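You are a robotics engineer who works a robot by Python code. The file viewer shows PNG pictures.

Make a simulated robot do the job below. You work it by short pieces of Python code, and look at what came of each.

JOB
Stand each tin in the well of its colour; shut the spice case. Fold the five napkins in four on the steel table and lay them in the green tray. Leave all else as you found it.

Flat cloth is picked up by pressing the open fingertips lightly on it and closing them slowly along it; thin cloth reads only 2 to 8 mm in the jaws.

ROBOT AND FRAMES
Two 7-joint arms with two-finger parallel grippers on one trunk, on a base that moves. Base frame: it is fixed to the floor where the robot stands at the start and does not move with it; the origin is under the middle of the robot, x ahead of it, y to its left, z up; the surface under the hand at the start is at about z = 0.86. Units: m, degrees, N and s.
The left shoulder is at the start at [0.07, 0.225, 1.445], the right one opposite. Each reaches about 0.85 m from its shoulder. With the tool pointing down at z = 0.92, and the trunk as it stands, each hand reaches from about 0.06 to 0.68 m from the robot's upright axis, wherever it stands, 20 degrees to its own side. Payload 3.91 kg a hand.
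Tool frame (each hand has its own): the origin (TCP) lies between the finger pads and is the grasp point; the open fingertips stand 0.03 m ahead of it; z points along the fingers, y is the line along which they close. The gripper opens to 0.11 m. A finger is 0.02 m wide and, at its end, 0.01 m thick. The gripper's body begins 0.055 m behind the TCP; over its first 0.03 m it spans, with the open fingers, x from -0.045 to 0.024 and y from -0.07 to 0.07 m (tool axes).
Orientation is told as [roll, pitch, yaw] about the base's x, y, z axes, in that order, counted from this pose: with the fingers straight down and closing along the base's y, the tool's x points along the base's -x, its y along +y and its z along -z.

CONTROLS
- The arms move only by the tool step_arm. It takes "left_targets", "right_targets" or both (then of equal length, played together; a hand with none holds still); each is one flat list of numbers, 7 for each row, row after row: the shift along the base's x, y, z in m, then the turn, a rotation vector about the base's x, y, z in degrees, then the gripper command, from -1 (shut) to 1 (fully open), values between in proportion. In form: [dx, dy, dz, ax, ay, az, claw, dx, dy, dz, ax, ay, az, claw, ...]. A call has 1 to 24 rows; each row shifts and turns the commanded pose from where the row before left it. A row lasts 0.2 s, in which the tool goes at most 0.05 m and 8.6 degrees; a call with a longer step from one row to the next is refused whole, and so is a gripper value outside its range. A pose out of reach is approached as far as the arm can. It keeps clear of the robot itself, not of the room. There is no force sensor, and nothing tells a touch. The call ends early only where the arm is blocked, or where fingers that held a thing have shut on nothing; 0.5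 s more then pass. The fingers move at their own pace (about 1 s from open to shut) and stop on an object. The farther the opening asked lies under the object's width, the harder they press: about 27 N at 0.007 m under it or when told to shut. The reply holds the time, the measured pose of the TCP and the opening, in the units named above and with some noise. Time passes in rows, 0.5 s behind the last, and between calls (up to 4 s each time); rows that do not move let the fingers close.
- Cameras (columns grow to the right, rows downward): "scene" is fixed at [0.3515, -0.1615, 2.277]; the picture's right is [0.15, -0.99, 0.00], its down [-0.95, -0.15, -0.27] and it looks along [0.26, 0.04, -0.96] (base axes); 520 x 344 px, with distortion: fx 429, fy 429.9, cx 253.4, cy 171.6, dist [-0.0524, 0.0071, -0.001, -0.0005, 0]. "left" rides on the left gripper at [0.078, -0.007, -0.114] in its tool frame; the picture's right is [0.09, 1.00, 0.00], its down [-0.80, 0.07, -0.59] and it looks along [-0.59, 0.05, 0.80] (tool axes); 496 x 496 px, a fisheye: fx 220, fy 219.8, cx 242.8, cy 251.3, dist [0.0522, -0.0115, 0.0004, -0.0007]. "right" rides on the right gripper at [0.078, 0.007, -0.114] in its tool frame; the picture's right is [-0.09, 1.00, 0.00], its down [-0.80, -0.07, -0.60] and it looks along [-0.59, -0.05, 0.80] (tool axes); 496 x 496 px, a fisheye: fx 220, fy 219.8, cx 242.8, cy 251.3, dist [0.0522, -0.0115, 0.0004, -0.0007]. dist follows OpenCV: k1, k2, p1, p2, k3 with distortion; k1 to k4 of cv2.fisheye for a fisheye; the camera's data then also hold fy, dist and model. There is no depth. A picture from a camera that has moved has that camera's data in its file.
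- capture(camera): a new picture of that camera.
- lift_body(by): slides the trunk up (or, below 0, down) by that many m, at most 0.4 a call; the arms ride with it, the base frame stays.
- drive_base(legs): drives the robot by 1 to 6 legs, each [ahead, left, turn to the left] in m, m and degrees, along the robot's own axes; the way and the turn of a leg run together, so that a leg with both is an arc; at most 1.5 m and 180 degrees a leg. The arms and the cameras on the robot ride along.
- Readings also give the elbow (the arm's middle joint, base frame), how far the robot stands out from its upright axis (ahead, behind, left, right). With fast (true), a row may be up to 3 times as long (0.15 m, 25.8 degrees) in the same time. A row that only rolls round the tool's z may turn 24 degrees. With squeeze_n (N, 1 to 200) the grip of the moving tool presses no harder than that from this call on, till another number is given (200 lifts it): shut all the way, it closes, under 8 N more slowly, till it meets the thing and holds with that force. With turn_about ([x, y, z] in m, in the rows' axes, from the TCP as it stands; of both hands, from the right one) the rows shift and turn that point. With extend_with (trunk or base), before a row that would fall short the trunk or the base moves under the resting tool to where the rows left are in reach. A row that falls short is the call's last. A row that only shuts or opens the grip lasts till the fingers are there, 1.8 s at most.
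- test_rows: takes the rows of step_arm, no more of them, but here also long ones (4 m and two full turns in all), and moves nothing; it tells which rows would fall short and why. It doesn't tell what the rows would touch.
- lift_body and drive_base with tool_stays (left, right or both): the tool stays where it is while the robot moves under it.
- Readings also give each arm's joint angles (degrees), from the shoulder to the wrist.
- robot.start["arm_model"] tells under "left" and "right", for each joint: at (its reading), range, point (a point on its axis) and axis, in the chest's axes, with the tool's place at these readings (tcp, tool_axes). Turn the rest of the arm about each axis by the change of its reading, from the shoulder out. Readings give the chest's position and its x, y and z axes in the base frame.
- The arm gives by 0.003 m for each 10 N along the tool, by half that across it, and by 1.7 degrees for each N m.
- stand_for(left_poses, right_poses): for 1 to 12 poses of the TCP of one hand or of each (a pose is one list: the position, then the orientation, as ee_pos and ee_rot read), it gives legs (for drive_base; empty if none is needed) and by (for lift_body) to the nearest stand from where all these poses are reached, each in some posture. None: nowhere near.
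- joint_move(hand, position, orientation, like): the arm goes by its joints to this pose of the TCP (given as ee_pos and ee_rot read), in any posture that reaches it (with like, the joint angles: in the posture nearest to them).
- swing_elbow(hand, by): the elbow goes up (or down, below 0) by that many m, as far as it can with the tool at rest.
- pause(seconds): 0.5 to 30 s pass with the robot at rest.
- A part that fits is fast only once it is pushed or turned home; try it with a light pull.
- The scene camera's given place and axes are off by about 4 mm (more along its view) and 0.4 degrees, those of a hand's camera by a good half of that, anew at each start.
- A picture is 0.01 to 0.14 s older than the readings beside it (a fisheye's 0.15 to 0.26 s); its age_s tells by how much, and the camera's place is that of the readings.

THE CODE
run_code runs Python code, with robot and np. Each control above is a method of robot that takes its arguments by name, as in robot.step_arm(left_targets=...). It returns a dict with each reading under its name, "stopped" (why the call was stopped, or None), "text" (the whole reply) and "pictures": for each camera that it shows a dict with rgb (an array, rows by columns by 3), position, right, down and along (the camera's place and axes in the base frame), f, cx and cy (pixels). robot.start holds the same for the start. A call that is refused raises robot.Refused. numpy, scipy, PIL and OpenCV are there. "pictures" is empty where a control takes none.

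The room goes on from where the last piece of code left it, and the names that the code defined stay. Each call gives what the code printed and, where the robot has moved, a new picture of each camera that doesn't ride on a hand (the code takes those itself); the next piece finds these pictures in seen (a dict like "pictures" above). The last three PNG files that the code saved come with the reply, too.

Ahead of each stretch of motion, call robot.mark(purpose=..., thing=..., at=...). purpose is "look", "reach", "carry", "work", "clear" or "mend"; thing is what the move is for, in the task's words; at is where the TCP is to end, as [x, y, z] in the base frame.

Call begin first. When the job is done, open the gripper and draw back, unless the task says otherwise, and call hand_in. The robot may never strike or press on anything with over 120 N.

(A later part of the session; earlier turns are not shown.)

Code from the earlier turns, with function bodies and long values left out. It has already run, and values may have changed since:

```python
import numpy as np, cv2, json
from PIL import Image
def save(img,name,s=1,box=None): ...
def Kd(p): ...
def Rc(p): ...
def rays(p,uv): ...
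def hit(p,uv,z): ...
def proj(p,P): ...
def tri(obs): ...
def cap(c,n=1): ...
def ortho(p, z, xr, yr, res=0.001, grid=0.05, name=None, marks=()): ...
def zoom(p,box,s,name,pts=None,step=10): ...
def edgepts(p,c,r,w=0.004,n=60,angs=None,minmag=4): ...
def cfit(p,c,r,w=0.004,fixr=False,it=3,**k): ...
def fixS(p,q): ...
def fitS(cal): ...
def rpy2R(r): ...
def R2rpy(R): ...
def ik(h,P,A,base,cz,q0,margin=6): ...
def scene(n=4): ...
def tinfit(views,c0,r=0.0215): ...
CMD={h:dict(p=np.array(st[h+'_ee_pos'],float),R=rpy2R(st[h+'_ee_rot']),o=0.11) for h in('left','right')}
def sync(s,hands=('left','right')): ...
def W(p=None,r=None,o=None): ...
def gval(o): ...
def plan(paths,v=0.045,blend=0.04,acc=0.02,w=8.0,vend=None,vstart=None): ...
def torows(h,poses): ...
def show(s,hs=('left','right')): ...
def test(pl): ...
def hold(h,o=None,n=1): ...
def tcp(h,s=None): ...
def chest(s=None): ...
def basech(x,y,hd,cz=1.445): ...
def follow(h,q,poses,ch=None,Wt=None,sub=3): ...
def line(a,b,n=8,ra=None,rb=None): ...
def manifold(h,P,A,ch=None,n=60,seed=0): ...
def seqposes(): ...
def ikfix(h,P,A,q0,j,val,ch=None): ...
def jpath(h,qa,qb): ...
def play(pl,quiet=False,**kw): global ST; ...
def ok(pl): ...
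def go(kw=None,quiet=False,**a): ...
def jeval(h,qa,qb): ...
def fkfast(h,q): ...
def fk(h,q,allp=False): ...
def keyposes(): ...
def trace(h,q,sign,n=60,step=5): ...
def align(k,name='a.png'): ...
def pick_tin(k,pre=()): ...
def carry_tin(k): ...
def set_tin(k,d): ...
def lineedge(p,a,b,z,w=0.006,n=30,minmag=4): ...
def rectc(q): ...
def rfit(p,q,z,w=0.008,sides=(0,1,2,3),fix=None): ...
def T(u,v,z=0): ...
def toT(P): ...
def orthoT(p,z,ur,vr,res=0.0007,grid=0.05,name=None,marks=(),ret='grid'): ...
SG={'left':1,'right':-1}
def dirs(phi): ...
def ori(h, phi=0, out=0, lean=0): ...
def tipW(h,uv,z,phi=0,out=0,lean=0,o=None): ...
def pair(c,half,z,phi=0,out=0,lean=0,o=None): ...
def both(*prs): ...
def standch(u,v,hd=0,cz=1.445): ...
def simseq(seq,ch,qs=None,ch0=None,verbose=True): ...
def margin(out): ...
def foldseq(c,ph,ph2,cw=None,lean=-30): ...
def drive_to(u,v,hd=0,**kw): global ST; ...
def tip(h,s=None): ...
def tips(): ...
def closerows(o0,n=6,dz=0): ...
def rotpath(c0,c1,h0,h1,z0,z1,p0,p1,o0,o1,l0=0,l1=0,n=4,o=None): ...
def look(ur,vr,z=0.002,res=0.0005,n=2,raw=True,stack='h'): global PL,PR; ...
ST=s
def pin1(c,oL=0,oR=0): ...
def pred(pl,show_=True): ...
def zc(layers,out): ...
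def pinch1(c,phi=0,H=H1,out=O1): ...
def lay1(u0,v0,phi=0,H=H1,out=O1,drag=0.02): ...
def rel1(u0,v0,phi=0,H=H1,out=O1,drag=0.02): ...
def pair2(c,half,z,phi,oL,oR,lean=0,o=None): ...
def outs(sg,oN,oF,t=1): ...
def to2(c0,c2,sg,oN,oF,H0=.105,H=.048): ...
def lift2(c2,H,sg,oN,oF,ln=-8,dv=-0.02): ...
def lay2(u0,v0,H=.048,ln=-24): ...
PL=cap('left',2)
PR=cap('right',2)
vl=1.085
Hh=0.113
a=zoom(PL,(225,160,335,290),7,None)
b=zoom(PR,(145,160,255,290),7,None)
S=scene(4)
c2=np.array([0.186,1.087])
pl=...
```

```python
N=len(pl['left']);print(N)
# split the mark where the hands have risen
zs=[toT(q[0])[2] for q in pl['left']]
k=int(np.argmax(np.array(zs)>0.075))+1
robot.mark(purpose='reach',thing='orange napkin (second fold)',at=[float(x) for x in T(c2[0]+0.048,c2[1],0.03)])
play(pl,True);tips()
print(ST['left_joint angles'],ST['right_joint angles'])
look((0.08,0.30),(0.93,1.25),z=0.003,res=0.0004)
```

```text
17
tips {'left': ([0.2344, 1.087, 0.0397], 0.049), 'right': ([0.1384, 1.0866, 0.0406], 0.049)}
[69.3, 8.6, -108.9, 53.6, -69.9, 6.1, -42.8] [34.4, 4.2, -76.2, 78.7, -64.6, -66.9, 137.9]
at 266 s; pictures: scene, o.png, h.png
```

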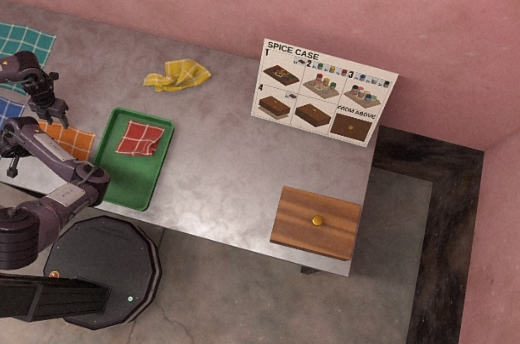

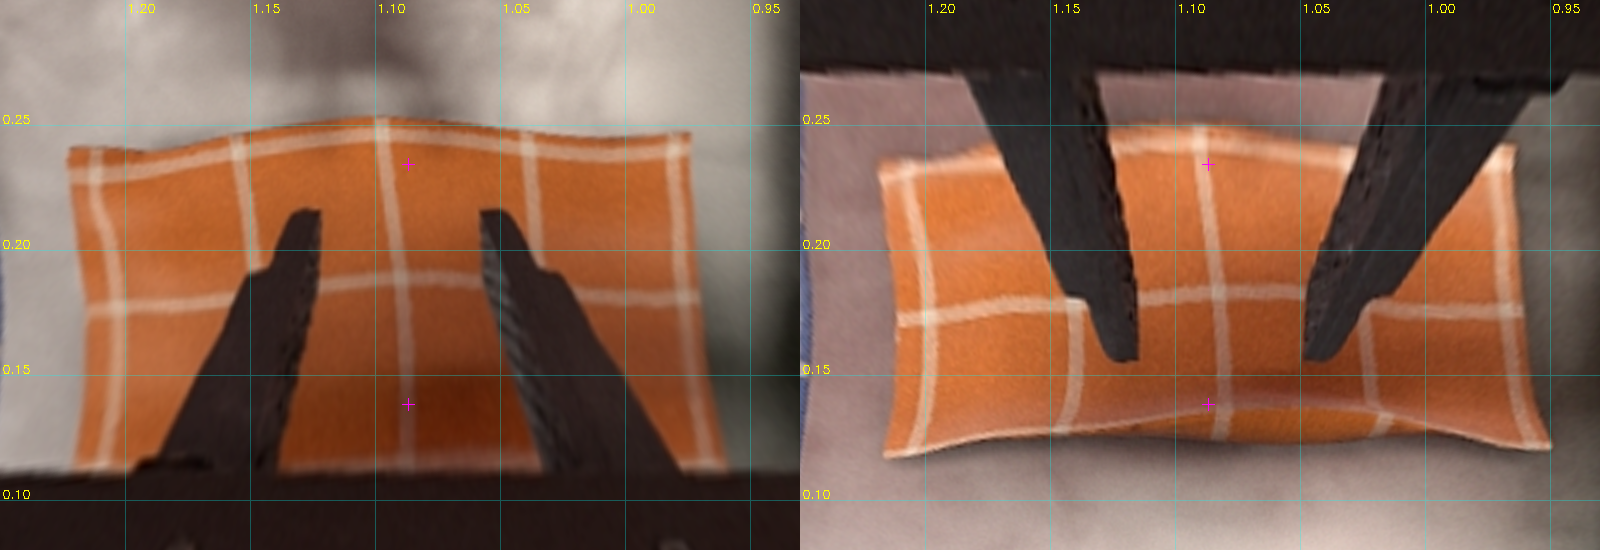

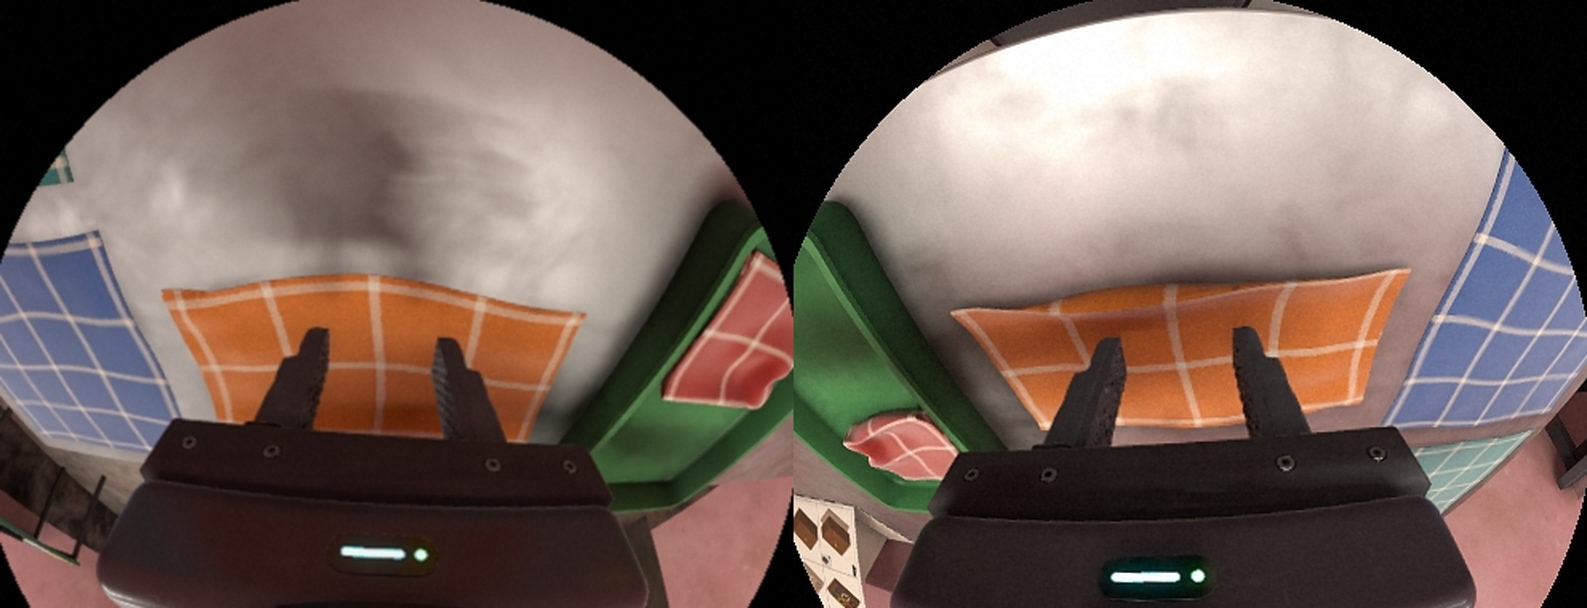

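```python
ph=-85.5
far=np.array([0.235,1.094]);near=np.array([0.126,1.0855]);near0=np.array([0.143,1.087])
L=[tipW('left',far,.016,ph,14,0),tipW('left',far,.0022,ph,14,0),tipW('left',far,.0022,ph,14,0),tipW('left',far,.0022,ph,14,0)]
R=[tipW('right',near0,.020,ph,14,0),tipW('right',near0,.011,ph,14,0),tipW('right',near+[0.004,0],.0065,ph,14,0),tipW('right',near,.0022,ph,14,0)]
pl=plan(dict(left=L,right=R),v=0.014,blend=0.004)
print(ok(pl),pred(pl))
play(pl,True);tips()
look((0.08,0.30),(0.93,1.25),z=0.003,res=0.0004)
```

```text
pred left min [  65.    5. -111.   42.  -69.    7.  -44.] max [  68.    7. -109.   49.  -66.    9.  -43.]
  pred right min [ 36.   4. -86.  74. -61. -64. 130.] max [ 38.   5. -79.  77. -52. -60. 134.]
True 15.308394141802552
tips {'left': ([0.2358, 1.0941, 0.0043], 0.049), 'right': ([0.1268, 1.0852, 0.004], 0.0491)}
at 268 s; pictures: scene, o.png, h.png
```

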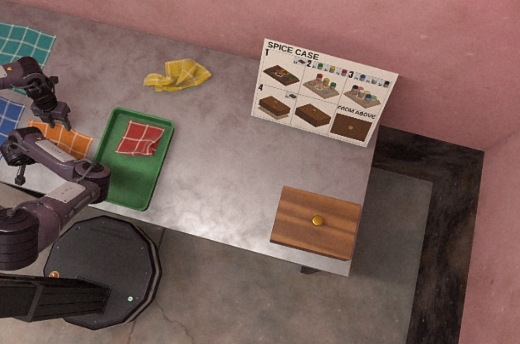

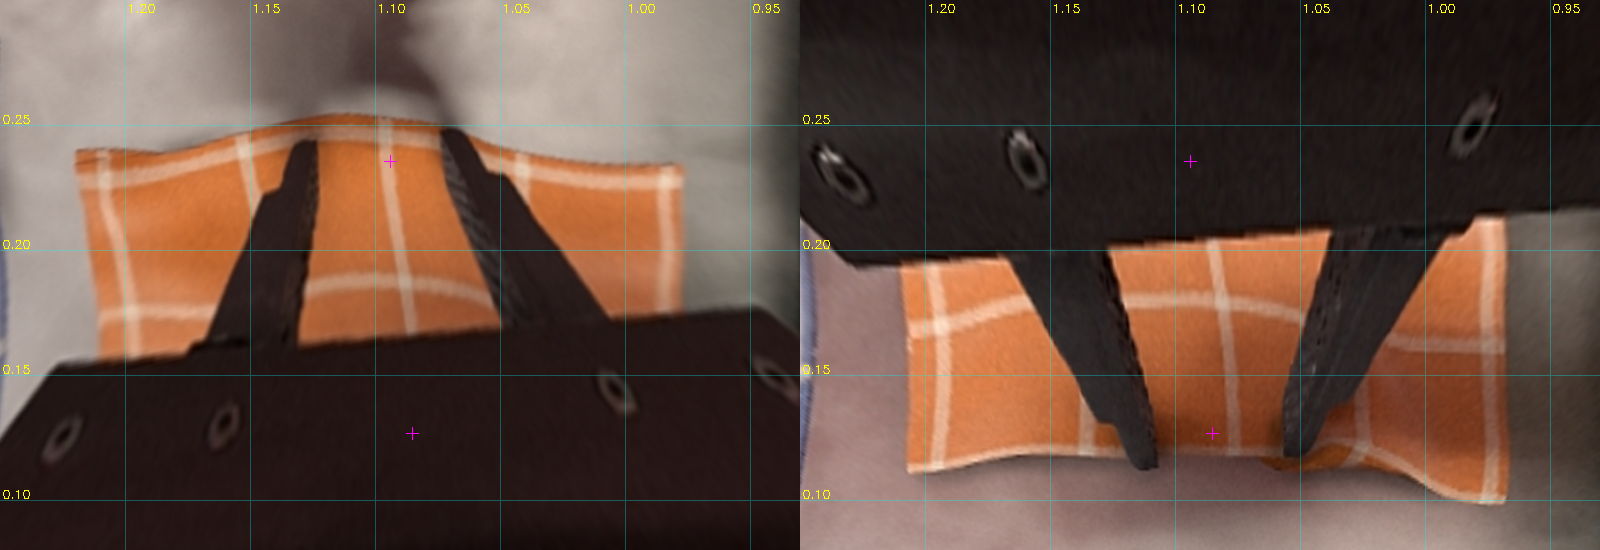

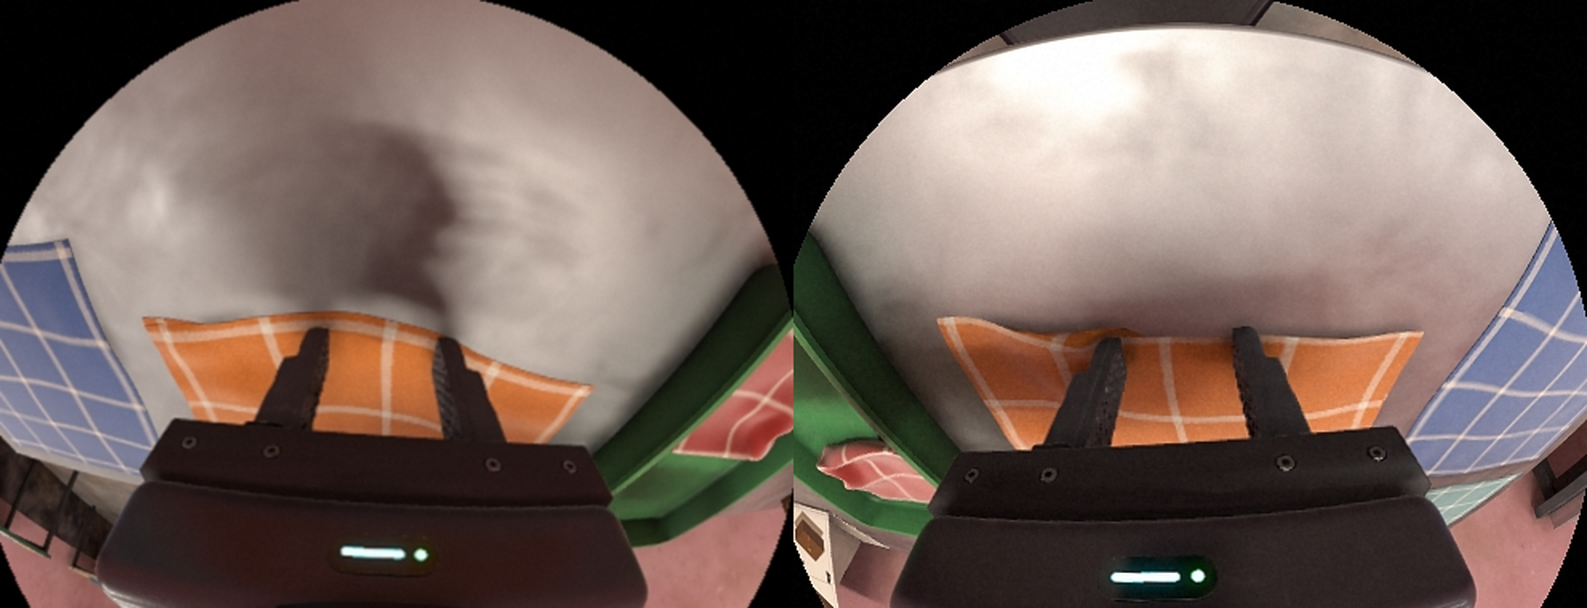

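```python
play(closerows(0.05,6),True,squeeze_n=25);tips()
look((0.08,0.30),(0.93,1.25),z=0.003,res=0.0004)
```

```text
tips {'left': ([0.2364, 1.0935, 0.0044], 0.0), 'right': ([0.1259, 1.0856, 0.0039], 0.0)}
at 272 s; pictures: scene, o.png, h.png
```

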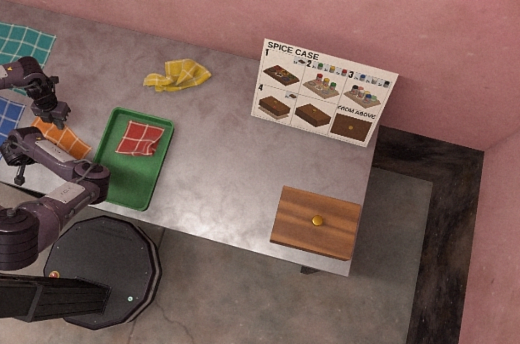

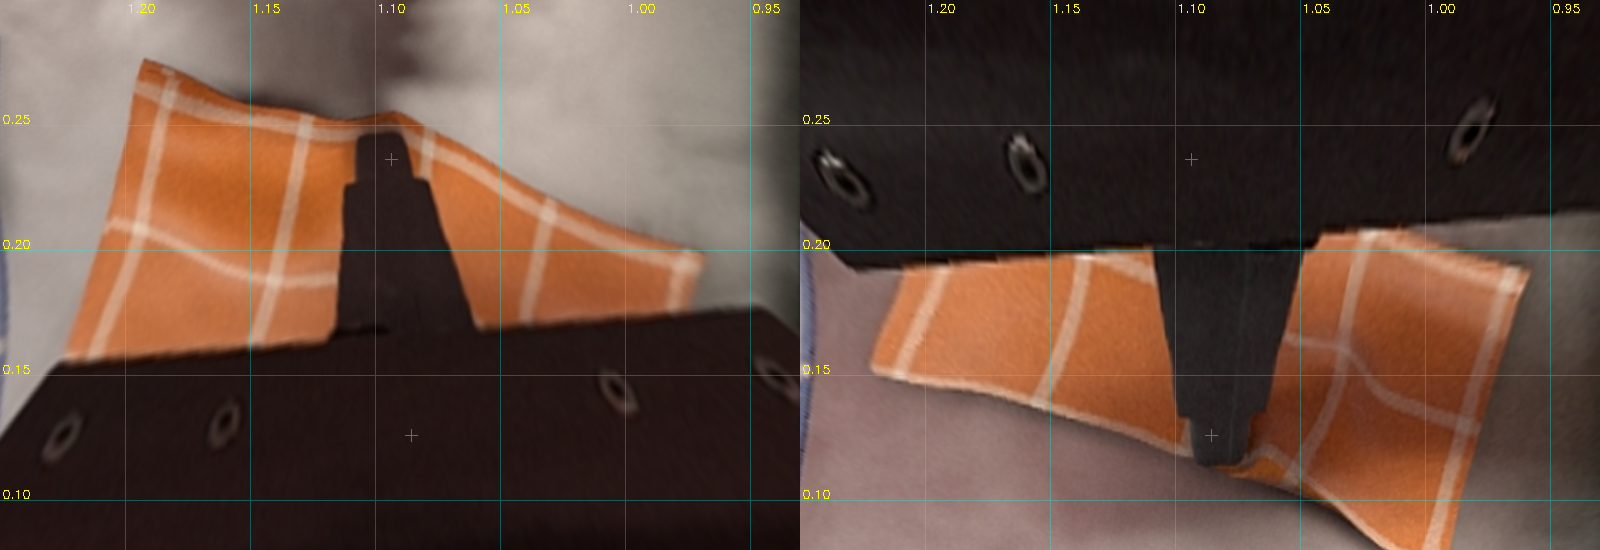

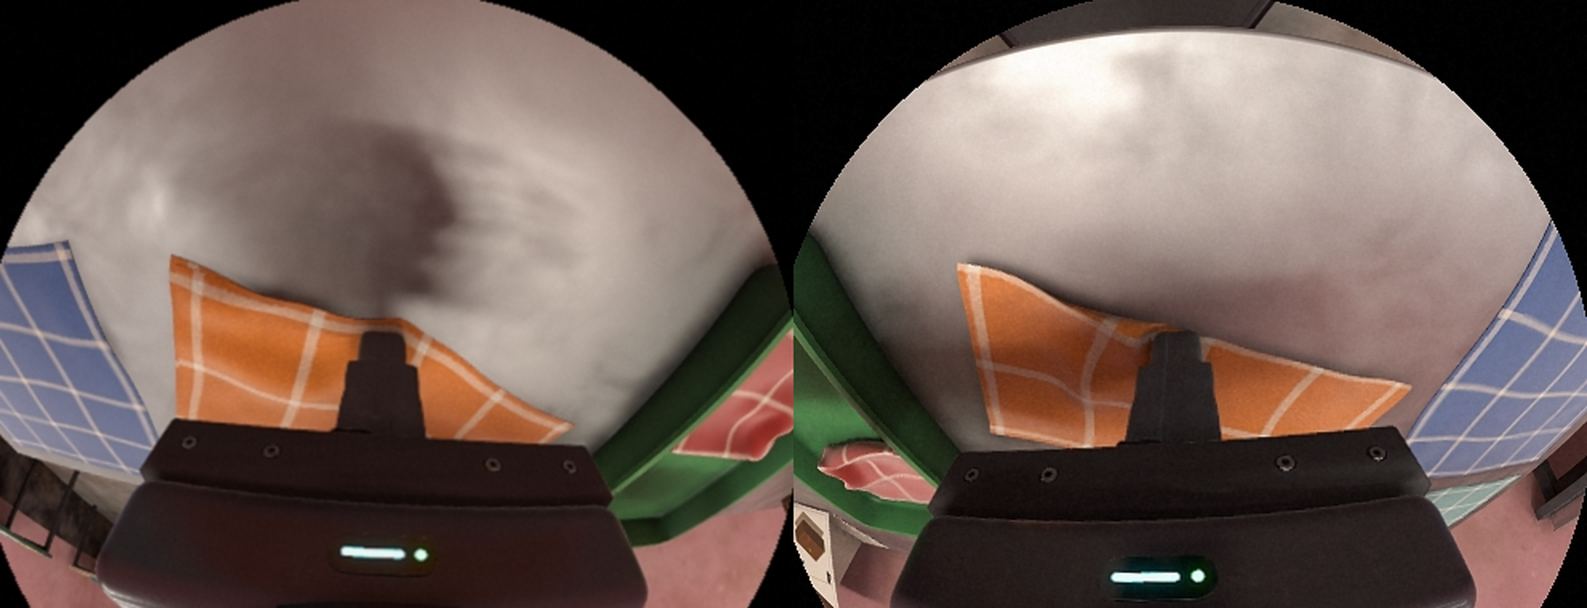

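```python
robot.mark(purpose='mend',thing='orange napkin (pinch missed)',at=[float(x) for x in T(0.232,1.083,0.06)])
cc=np.array([0.184,1.09])
go(**both({'left':tipW('left',far,.018,ph,14,0),'right':tipW('right',near,.018,ph,14,0)},pair(cc,0.049,0.036,-98,14,0,0.06)),v=0.025,blend=0.008,quiet=True);tips()
print(ST['left_joint angles'],ST['right_joint angles'])
look((0.05,0.31),(0.93,1.25),z=0.003,res=0.0004)
```

```text
tips {'left': ([0.2325, 1.0832, 0.0363], 0.0596), 'right': ([0.136, 1.0964, 0.0362], 0.0596)}
[69.6, 6.2, -111.4, 52.3, -69.7, 6.4, -49.3] [32.1, 0.7, -74.1, 74.8, -63.2, -70.9, 142.7]
at 273 s; pictures: scene, o.png, h.png
```

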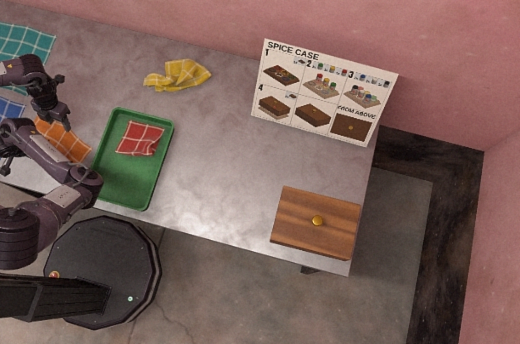

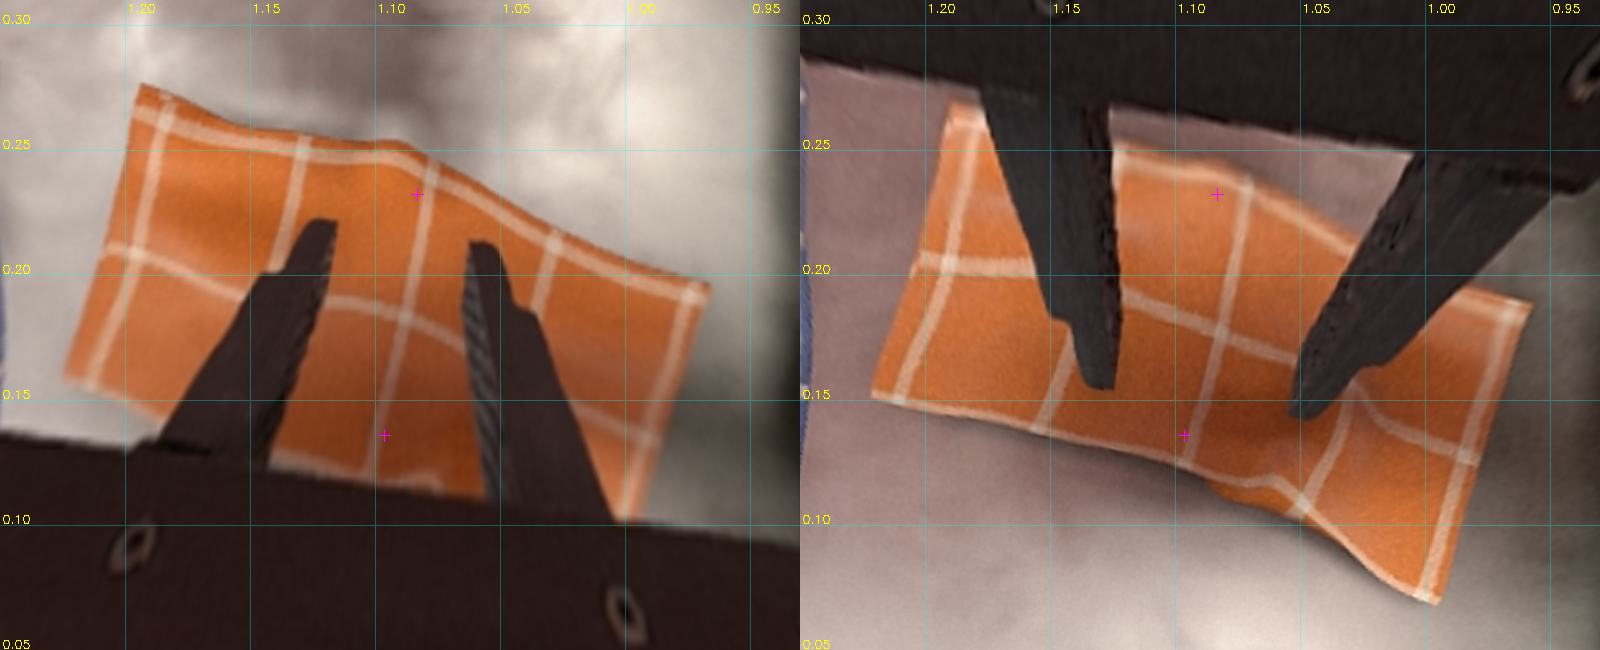

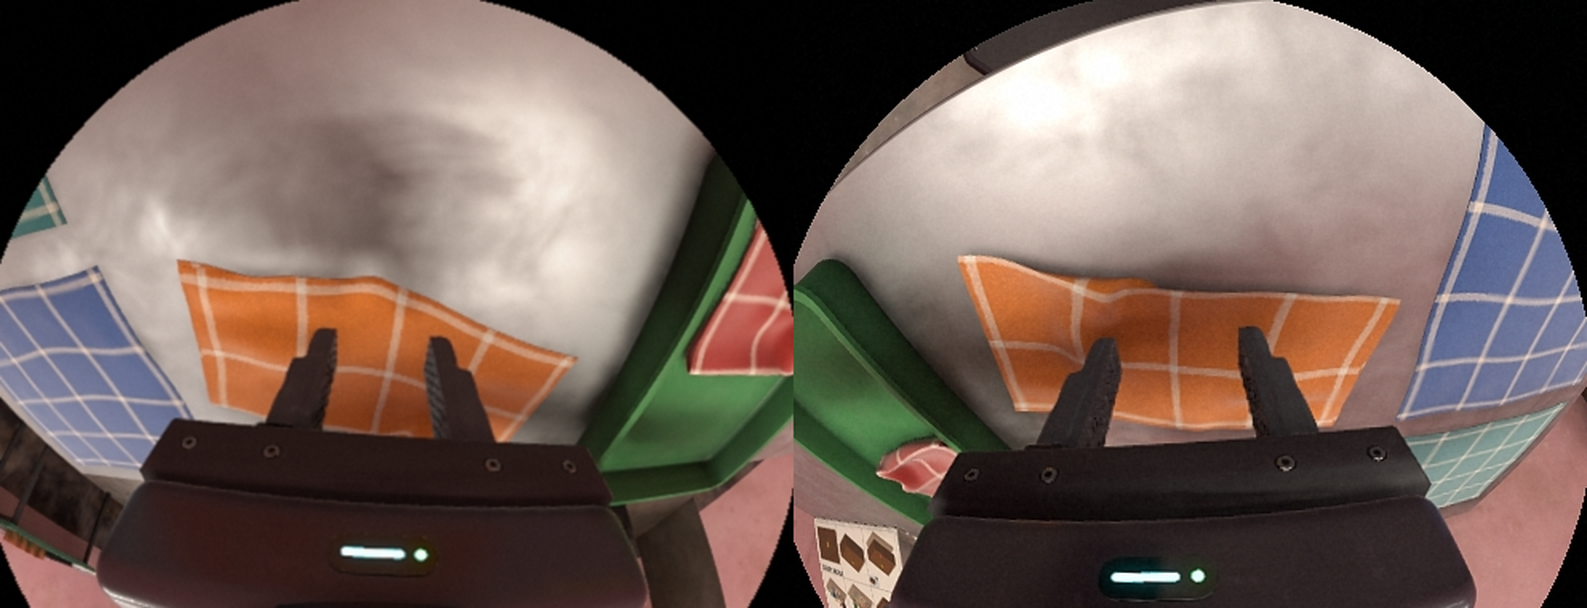

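```python
c2=np.array([0.182,1.0865]);ph=-100.5;Hh=0.0455
for ou in (10,12,14):
    pl=plan(both(pair(c2,Hh,.015,ph,ou,0),pair(c2,Hh,zc(2,ou)-0.0038,ph,ou,0)),v=0.014,blend=0.004)
    good=ok(pl);print(ou,good,zc(2,ou))
    if good: break
pred(pl)
robot.mark(purpose='reach',thing='orange napkin (second fold)',at=[float(x) for x in T(0.227,1.078,0.03)])
play(pl,True);tips()
p2={h:[(CMD[h]['p'],CMD[h]['R'],o) for o in (0.055,0.05,0.045)] for h in SG}
play(p2,True,squeeze_n=25);tips()
look((0.05,0.31),(0.93,1.25),z=0.003,res=0.0004)
```

```text
10 True 0.003762833599002373
  pred left min [  66.    5. -114.   50.  -67.    2.  -51.] max [  68.    6. -112.   53.  -63.    5.  -50.]
  pred right min [ 33.  -1. -76.  66. -61. -68. 138.] max [ 33.  -0. -74.  71. -56. -63. 141.]
tips {'left': ([0.2277, 1.0782, 0.0035], 0.0596), 'right': ([0.1376, 1.0947, 0.0032], 0.0596)}
tips {'left': ([0.2282, 1.0787, 0.0036], 0.0436), 'right': ([0.1382, 1.0949, 0.0032], 0.0434)}
at 275 s; pictures: scene, o.png, h.png
```

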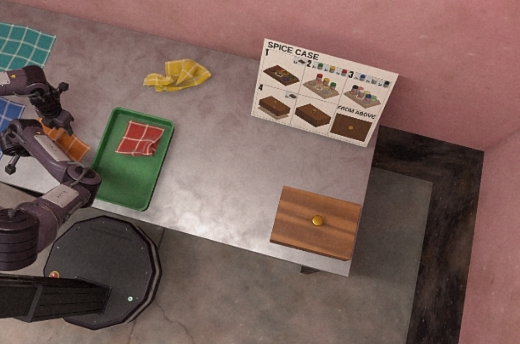

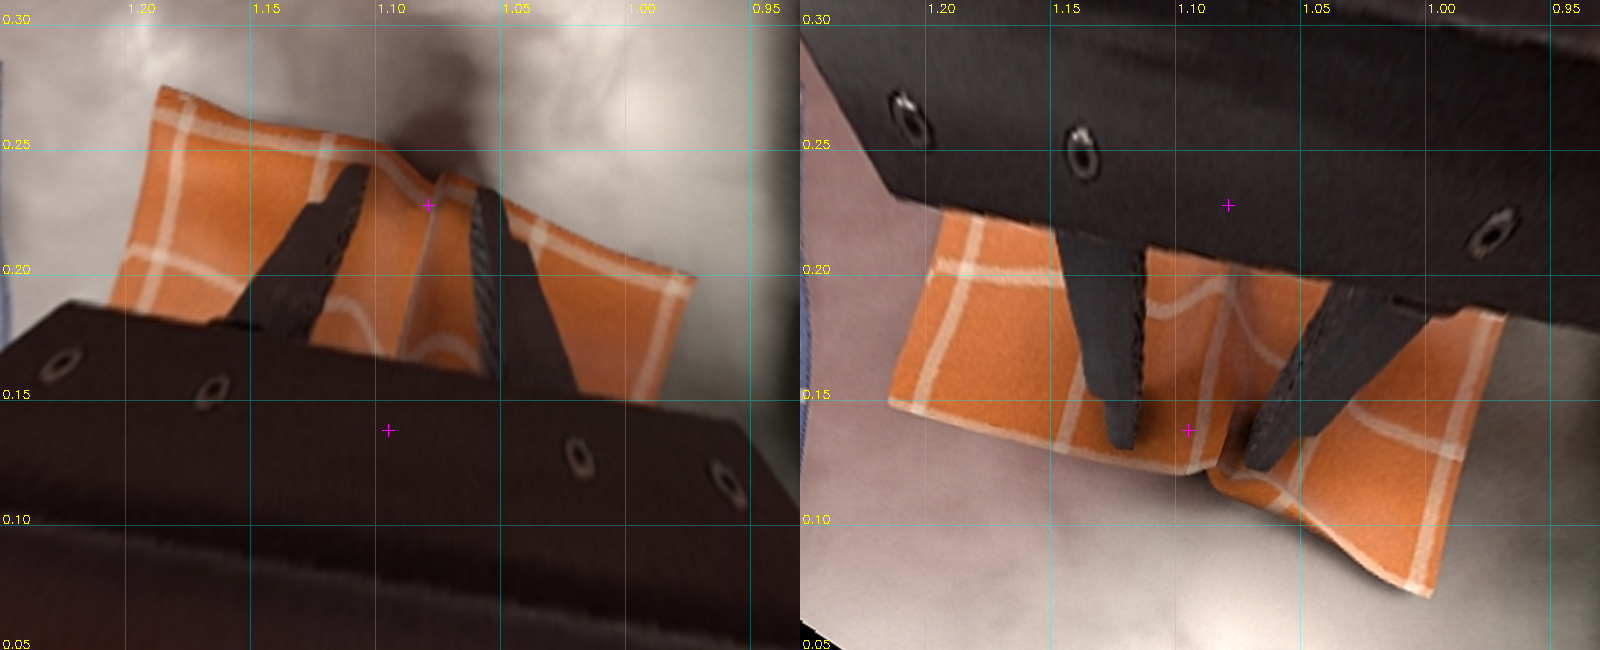

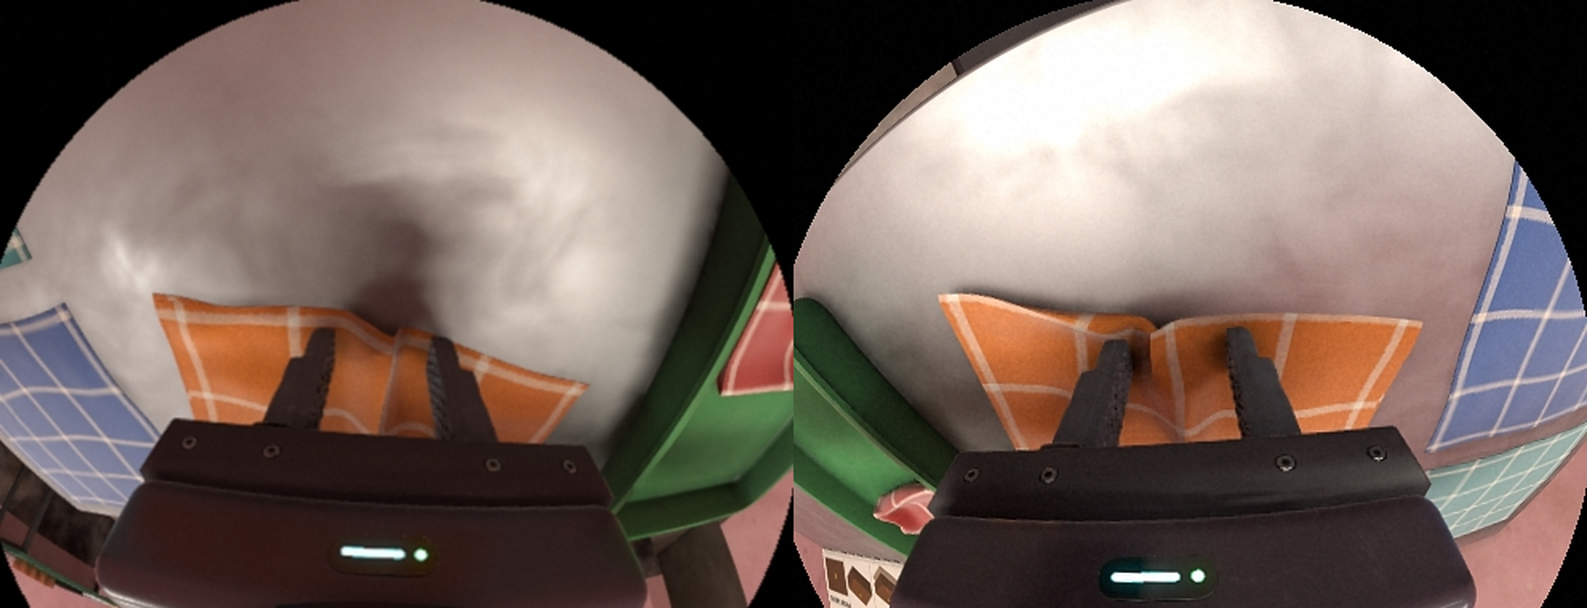

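```python
play(closerows(0.045,4),True,squeeze_n=25);tips()
look((0.05,0.31),(0.93,1.25),z=0.003,res=0.0004)
```

```text
tips {'left': ([0.2276, 1.0779, 0.0037], 0.004), 'right': ([0.1389, 1.0949, 0.0037], 0.0029)}
at 283 s; pictures: scene, o.png, h.png
```

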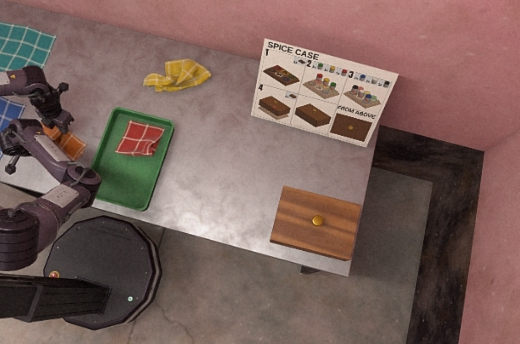

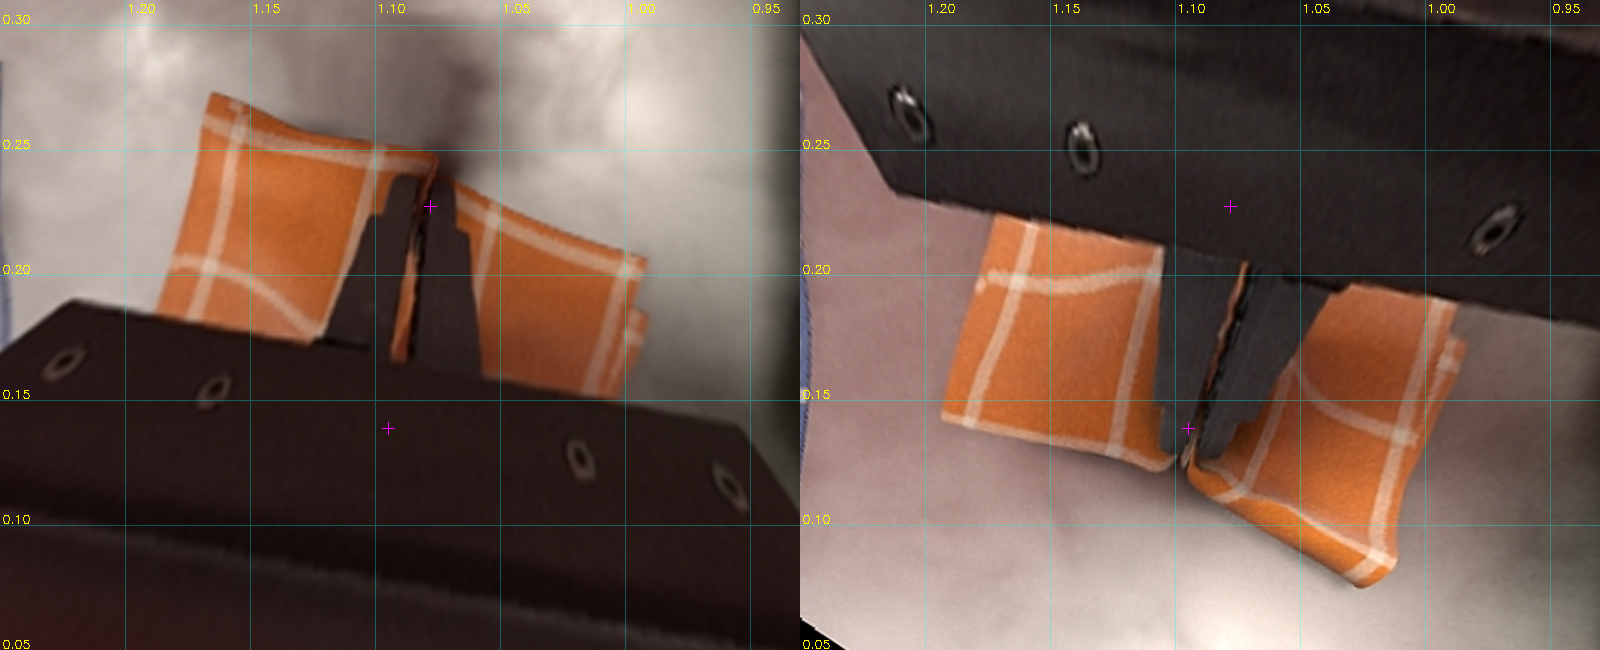

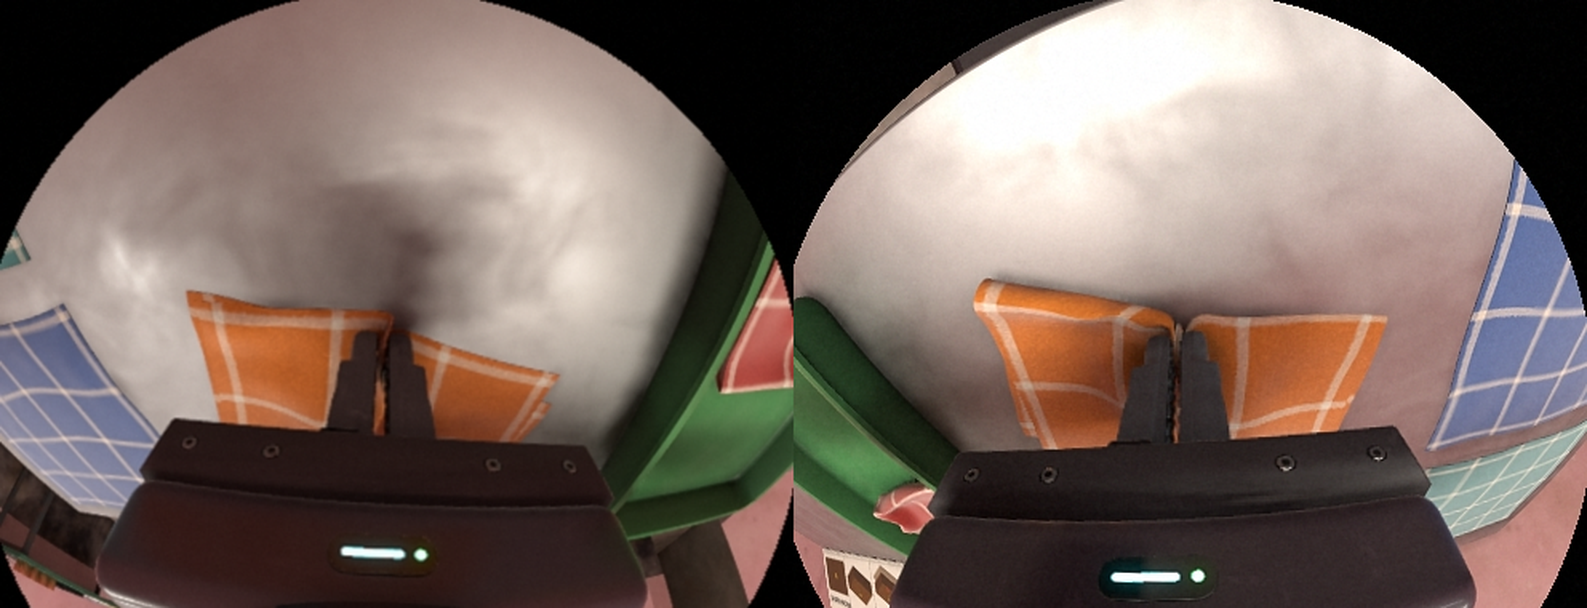

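```python
Hh=0.0462
path=[pair(c2,Hh,0.04,-97,10,0),pair(c2+[0.018,-0.002],Hh,0.085,-68,10,-2),pair(c2+[0.05,-0.005],Hh,0.118,-34,10,-5),pair(c2+[0.09,-0.006],Hh,0.13,0,10,-6)]
pl=plan(both(*path),v=0.03,blend=0.02,w=7)
print(len(pl['left']),ok(pl),pred(pl))
```

```text
pred left min [  64.    7. -112.   54.  -69.  -17.  -49.] max [ 70.  37. -84.  87. -65.   2.  42.]
  pred right min [ 32.  -0. -73.  69. -81. -68.  46.] max [ 57.  13. -69.  83. -61. -32. 140.]
17 True 2.671394746063484
at 283 s; pictures: scene
```

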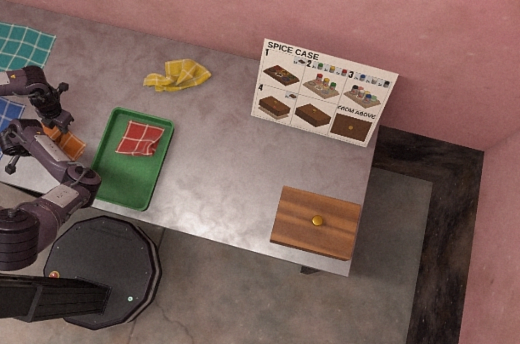

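```python
def mk(zs,ps,ls,dus,dvs,outs_):
    return [pair(c2+[du,dv],Hh,z,p,o,l) for z,p,l,du,dv,o in zip(zs,ps,ls,dus,dvs,outs_)]
for name,args in dict(
 a=([.035,.075,.115,.13],[-95,-62,-30,0],[0,-2.4,-5,-8],[0,.02,.05,.075],[0,-.008,-.016,-.02],[10,12,14,14]),
 b=([.035,.075,.115,.13],[-95,-62,-30,0],[0,-2.4,-5,-8],[0,.02,.05,.075],[0,-.008,-.016,-.02],[10,10,10,10]),
 c=([.035,.075,.115,.13],[-95,-62,-30,0],[0,-4,-8,-10],[0,.02,.05,.085],[0,-.008,-.016,-.02],[10,10,10,10]),
 d=([.035,.075,.115,.13],[-95,-62,-30,0],[0,2,0,-6],[0,.02,.05,.085],[0,-.008,-.016,-.02],[10,10,10,10]),
 e=([.035,.075,.115,.13],[-95,-62,-30,0],[0,-2.4,-5,-8],[0,.0,.02,.05],[0,-.008,-.016,-.02],[10,10,10,10]),
 f=([.035,.075,.115,.13],[-95,-62,-30,0],[0,-2.4,-5,-8],[0,.03,.07,.10],[0,-.008,-.016,-.02],[10,10,10,10]),
 ).items():
    pl=plan(both(*mk(*args)),v=0.03,blend=0.02,w=7);print(name,ok(pl),pred(pl,False))
```

```text
a True 11.13224985909514
b True 7.076514118012668
c True 6.167708364198788
d True 7.197235158695094
e True 4.741956256623865
f True 8.387157031894205
at 283 s; pictures: scene
```

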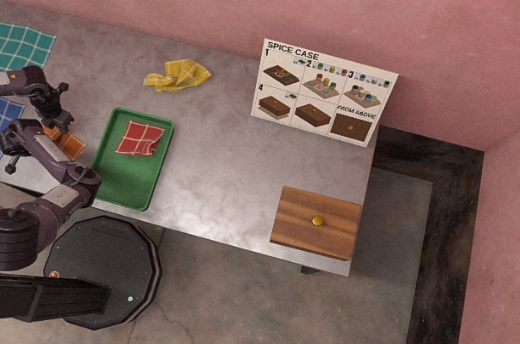

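```python
Hh=0.0453
pl=plan(both(*mk([.035,.075,.115,.132],[-95,-62,-30,0],[0,-1,-3,-5],[0,.03,.07,.10],[0,-.008,-.016,-.02],[10,11,12,12])),v=0.03,blend=0.02,w=7);print(ok(pl),pred(pl,False))
robot.mark(purpose='work',thing='orange napkin (second fold)',at=[float(x) for x in T(0.282,1.11,0.16)])
play(pl,True);tips();print(ST['left_joint angles'],ST['right_joint angles'])
PL=cap('left',2);PR=cap('right',2)
a=zoom(PL,(180,130,310,260),6,None);b=zoom(PR,(180,130,310,260),6,None)
Image.fromarray(np.hstack([a,b])).save('z.png')
S=scene(3);zoom(S,(0,70,130,170),7,'s.png')
```

```text
True 11.269610407388399
tips {'left': ([0.2823, 1.1122, 0.1319], 0.0032), 'right': ([0.2831, 1.0214, 0.1321], 0.0029)}
[63.7, 36.0, -82.8, 85.8, -66.6, -15.2, 42.2] [60.2, 16.2, -76.5, 74.0, -71.4, -24.6, 46.5]
at 288 s; pictures: scene, z.png, s.png
```

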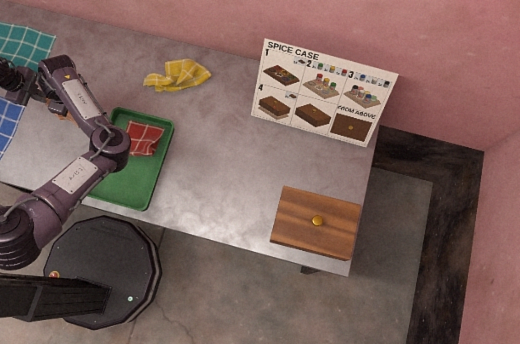

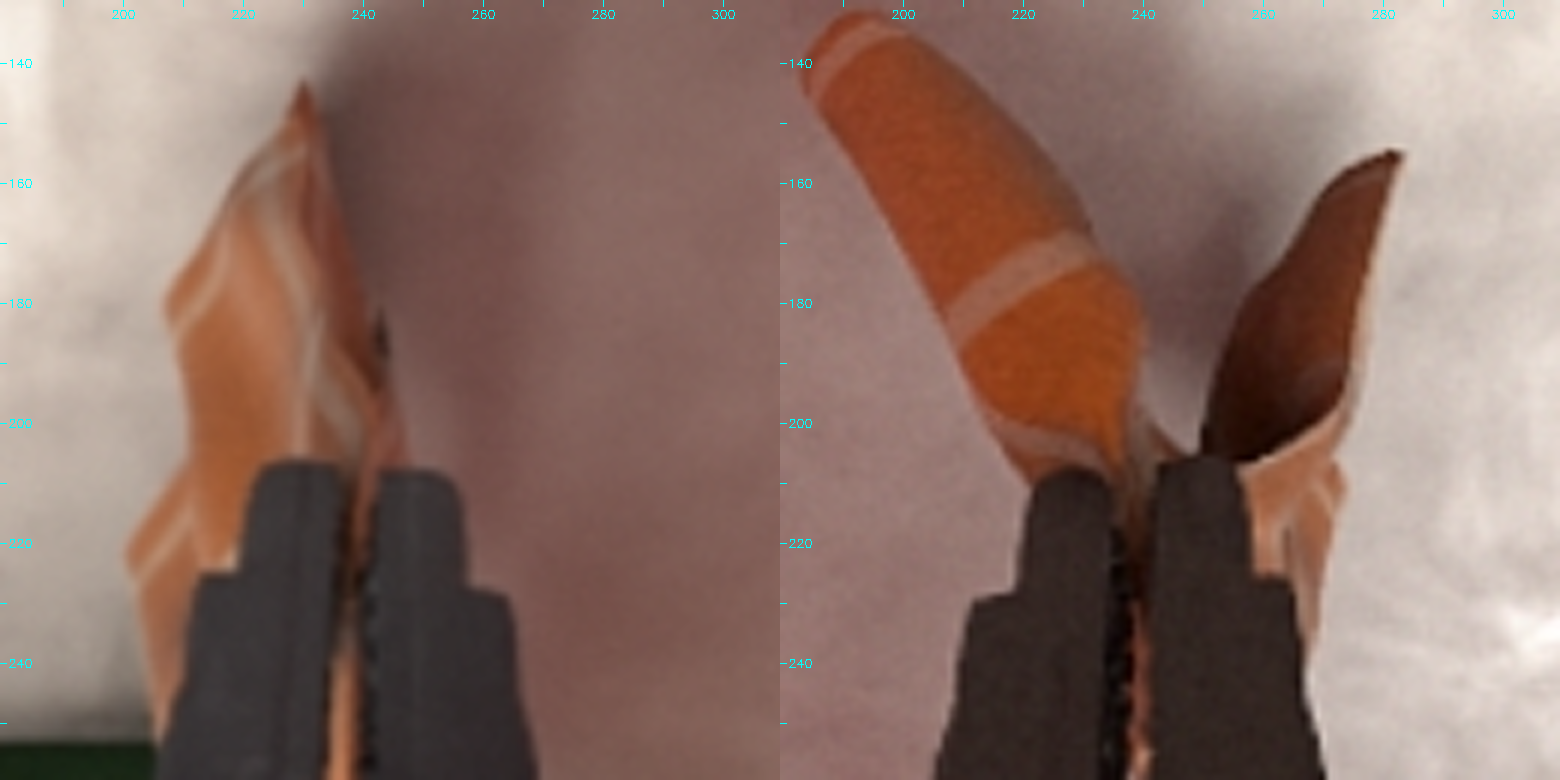

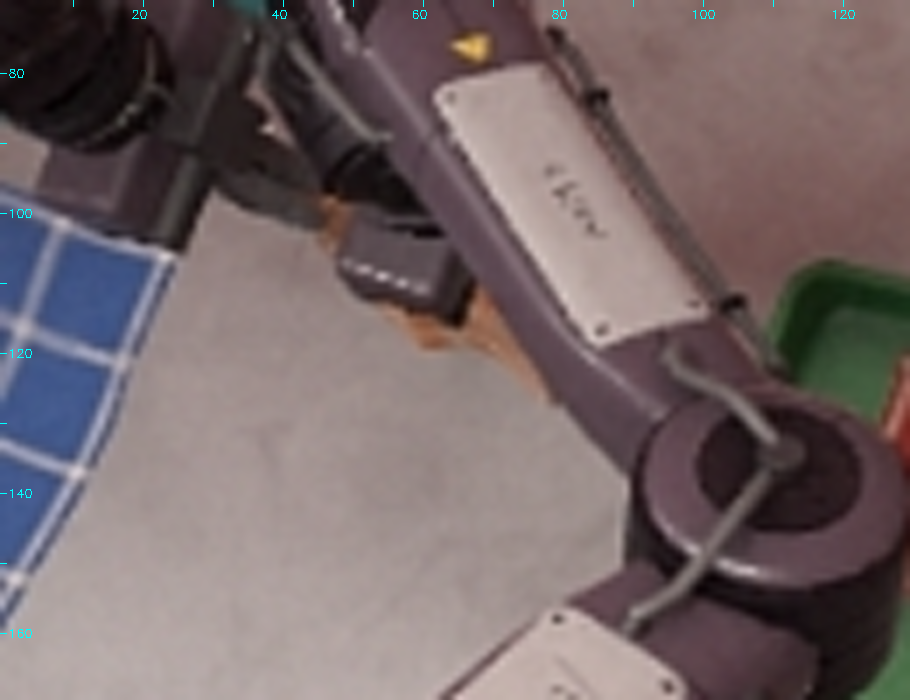

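```python
vl=1.0665
pl=plan(both(pair((0.275,vl),Hh,.115,0,12,-6),pair((0.205,vl),Hh,.092,0,12,-14),pair((0.16,vl),Hh,.058,0,12,-20),pair((0.118,vl),Hh,.02,0,12,-26)),v=0.022,blend=0.02)
print(ok(pl),pred(pl))
play(pl,True);tips();print(ST['left_joint angles'],ST['right_joint angles'])
look((0.08,0.30),(0.95,1.2),z=0.004,res=0.0004)
```

```text
pred left min [  41.   36. -107.   85.  -64.  -46.   11.] max [ 62.  51. -84. 110.   1. -16.  42.]
  pred right min [  47.   16. -111.   74.  -69.  -56.   32.] max [ 59.  28. -78. 101. -13. -26.  49.]
True 15.237806166797967
tips {'left': ([0.1181, 1.1122, 0.0203], 0.0032), 'right': ([0.118, 1.0213, 0.0206], 0.0029)}
[42.5, 49.6, -109.1, 109.5, 1.3, -46.3, 11.2] [47.8, 26.5, -111.6, 100.7, -12.5, -56.5, 31.8]
at 290 s; pictures: scene, o.png, h.png
```

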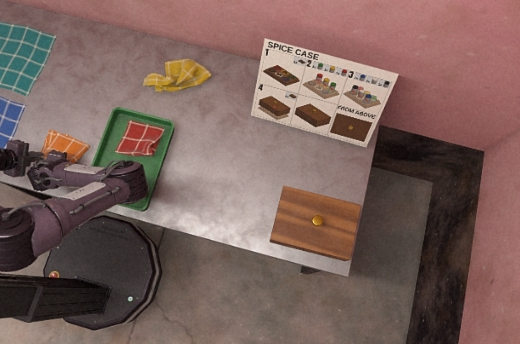

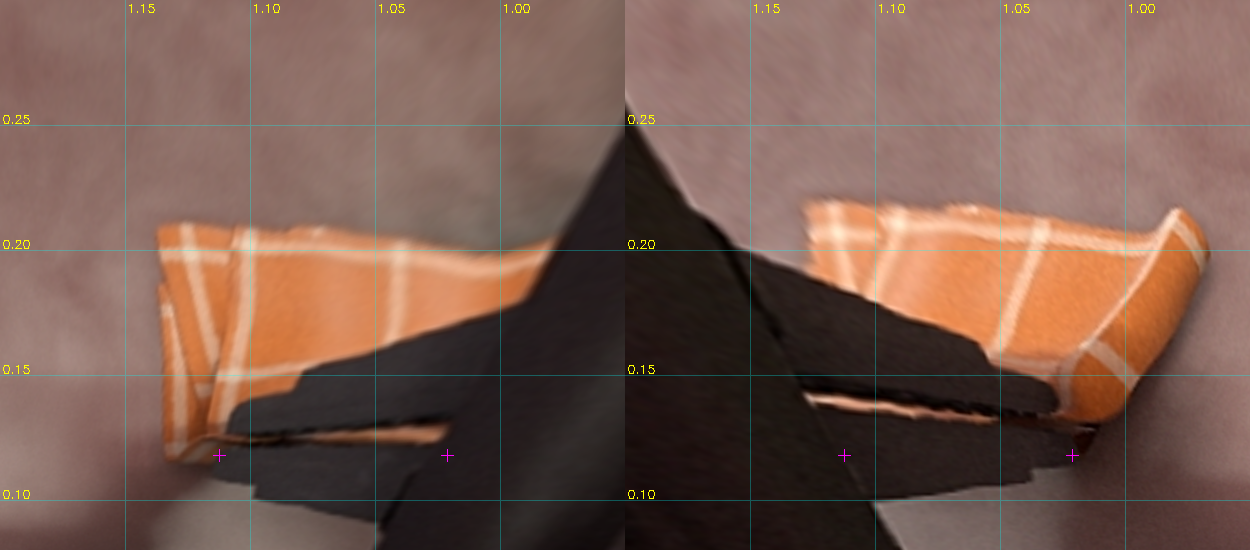

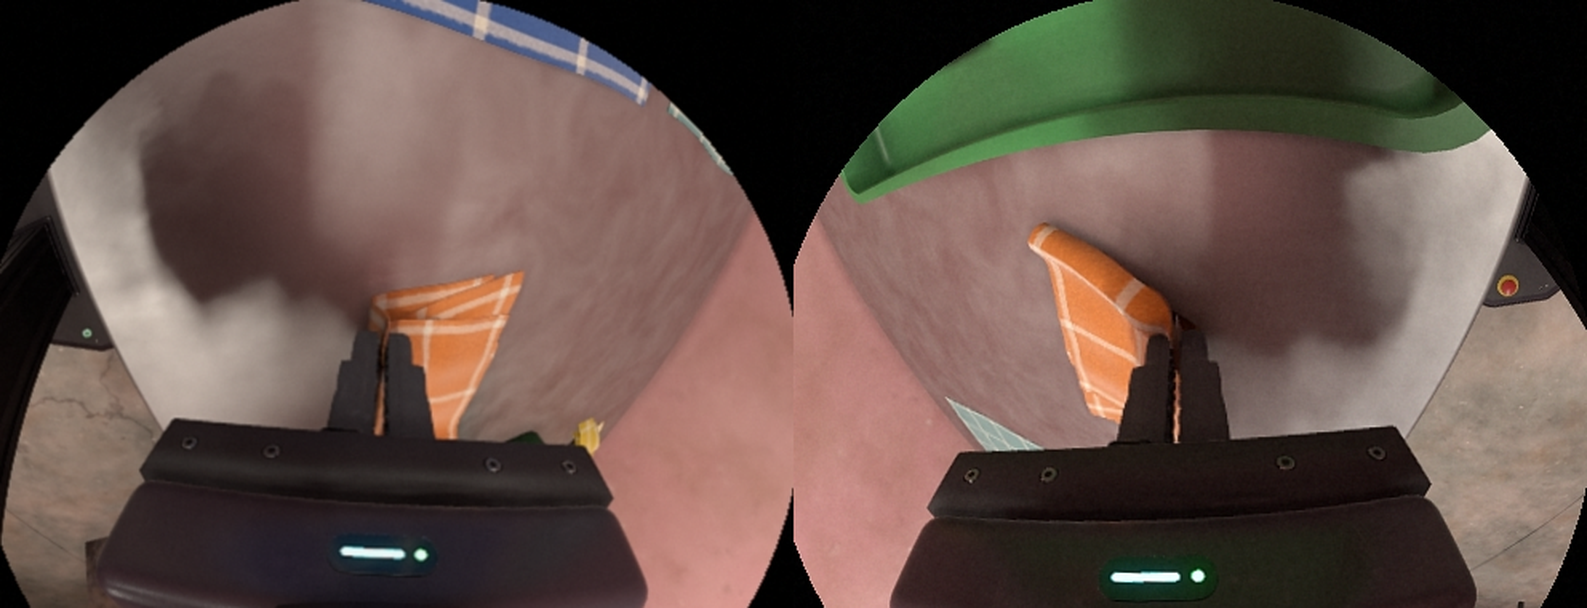

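```python
PL=cap('left',4);PR=cap('right',4)
a=zoom(PL,(225,160,335,280),7,None);b=zoom(PR,(135,130,255,275),6,None)
b=cv2.resize(b,(int(b.shape[1]*a.shape[0]/b.shape[0]),a.shape[0]))
Image.fromarray(np.hstack([a,b])).save('z.png')
a=orthoT(PL,0.004,(0.10,0.24),(0.96,1.16),0.00025,grid=0.02);b=orthoT(PR,0.004,(0.10,0.24),(0.96,1.16),0.00025,grid=0.02)
Image.fromarray(np.hstack([a,b])).save('o.png')
S=scene(6);orthoT(S,0.004,(0.10,0.24),(0.96,1.16),0.00025,grid=0.02,name='s.png')
```

```text
at 290 s; pictures: z.png, o.png, s.png
```

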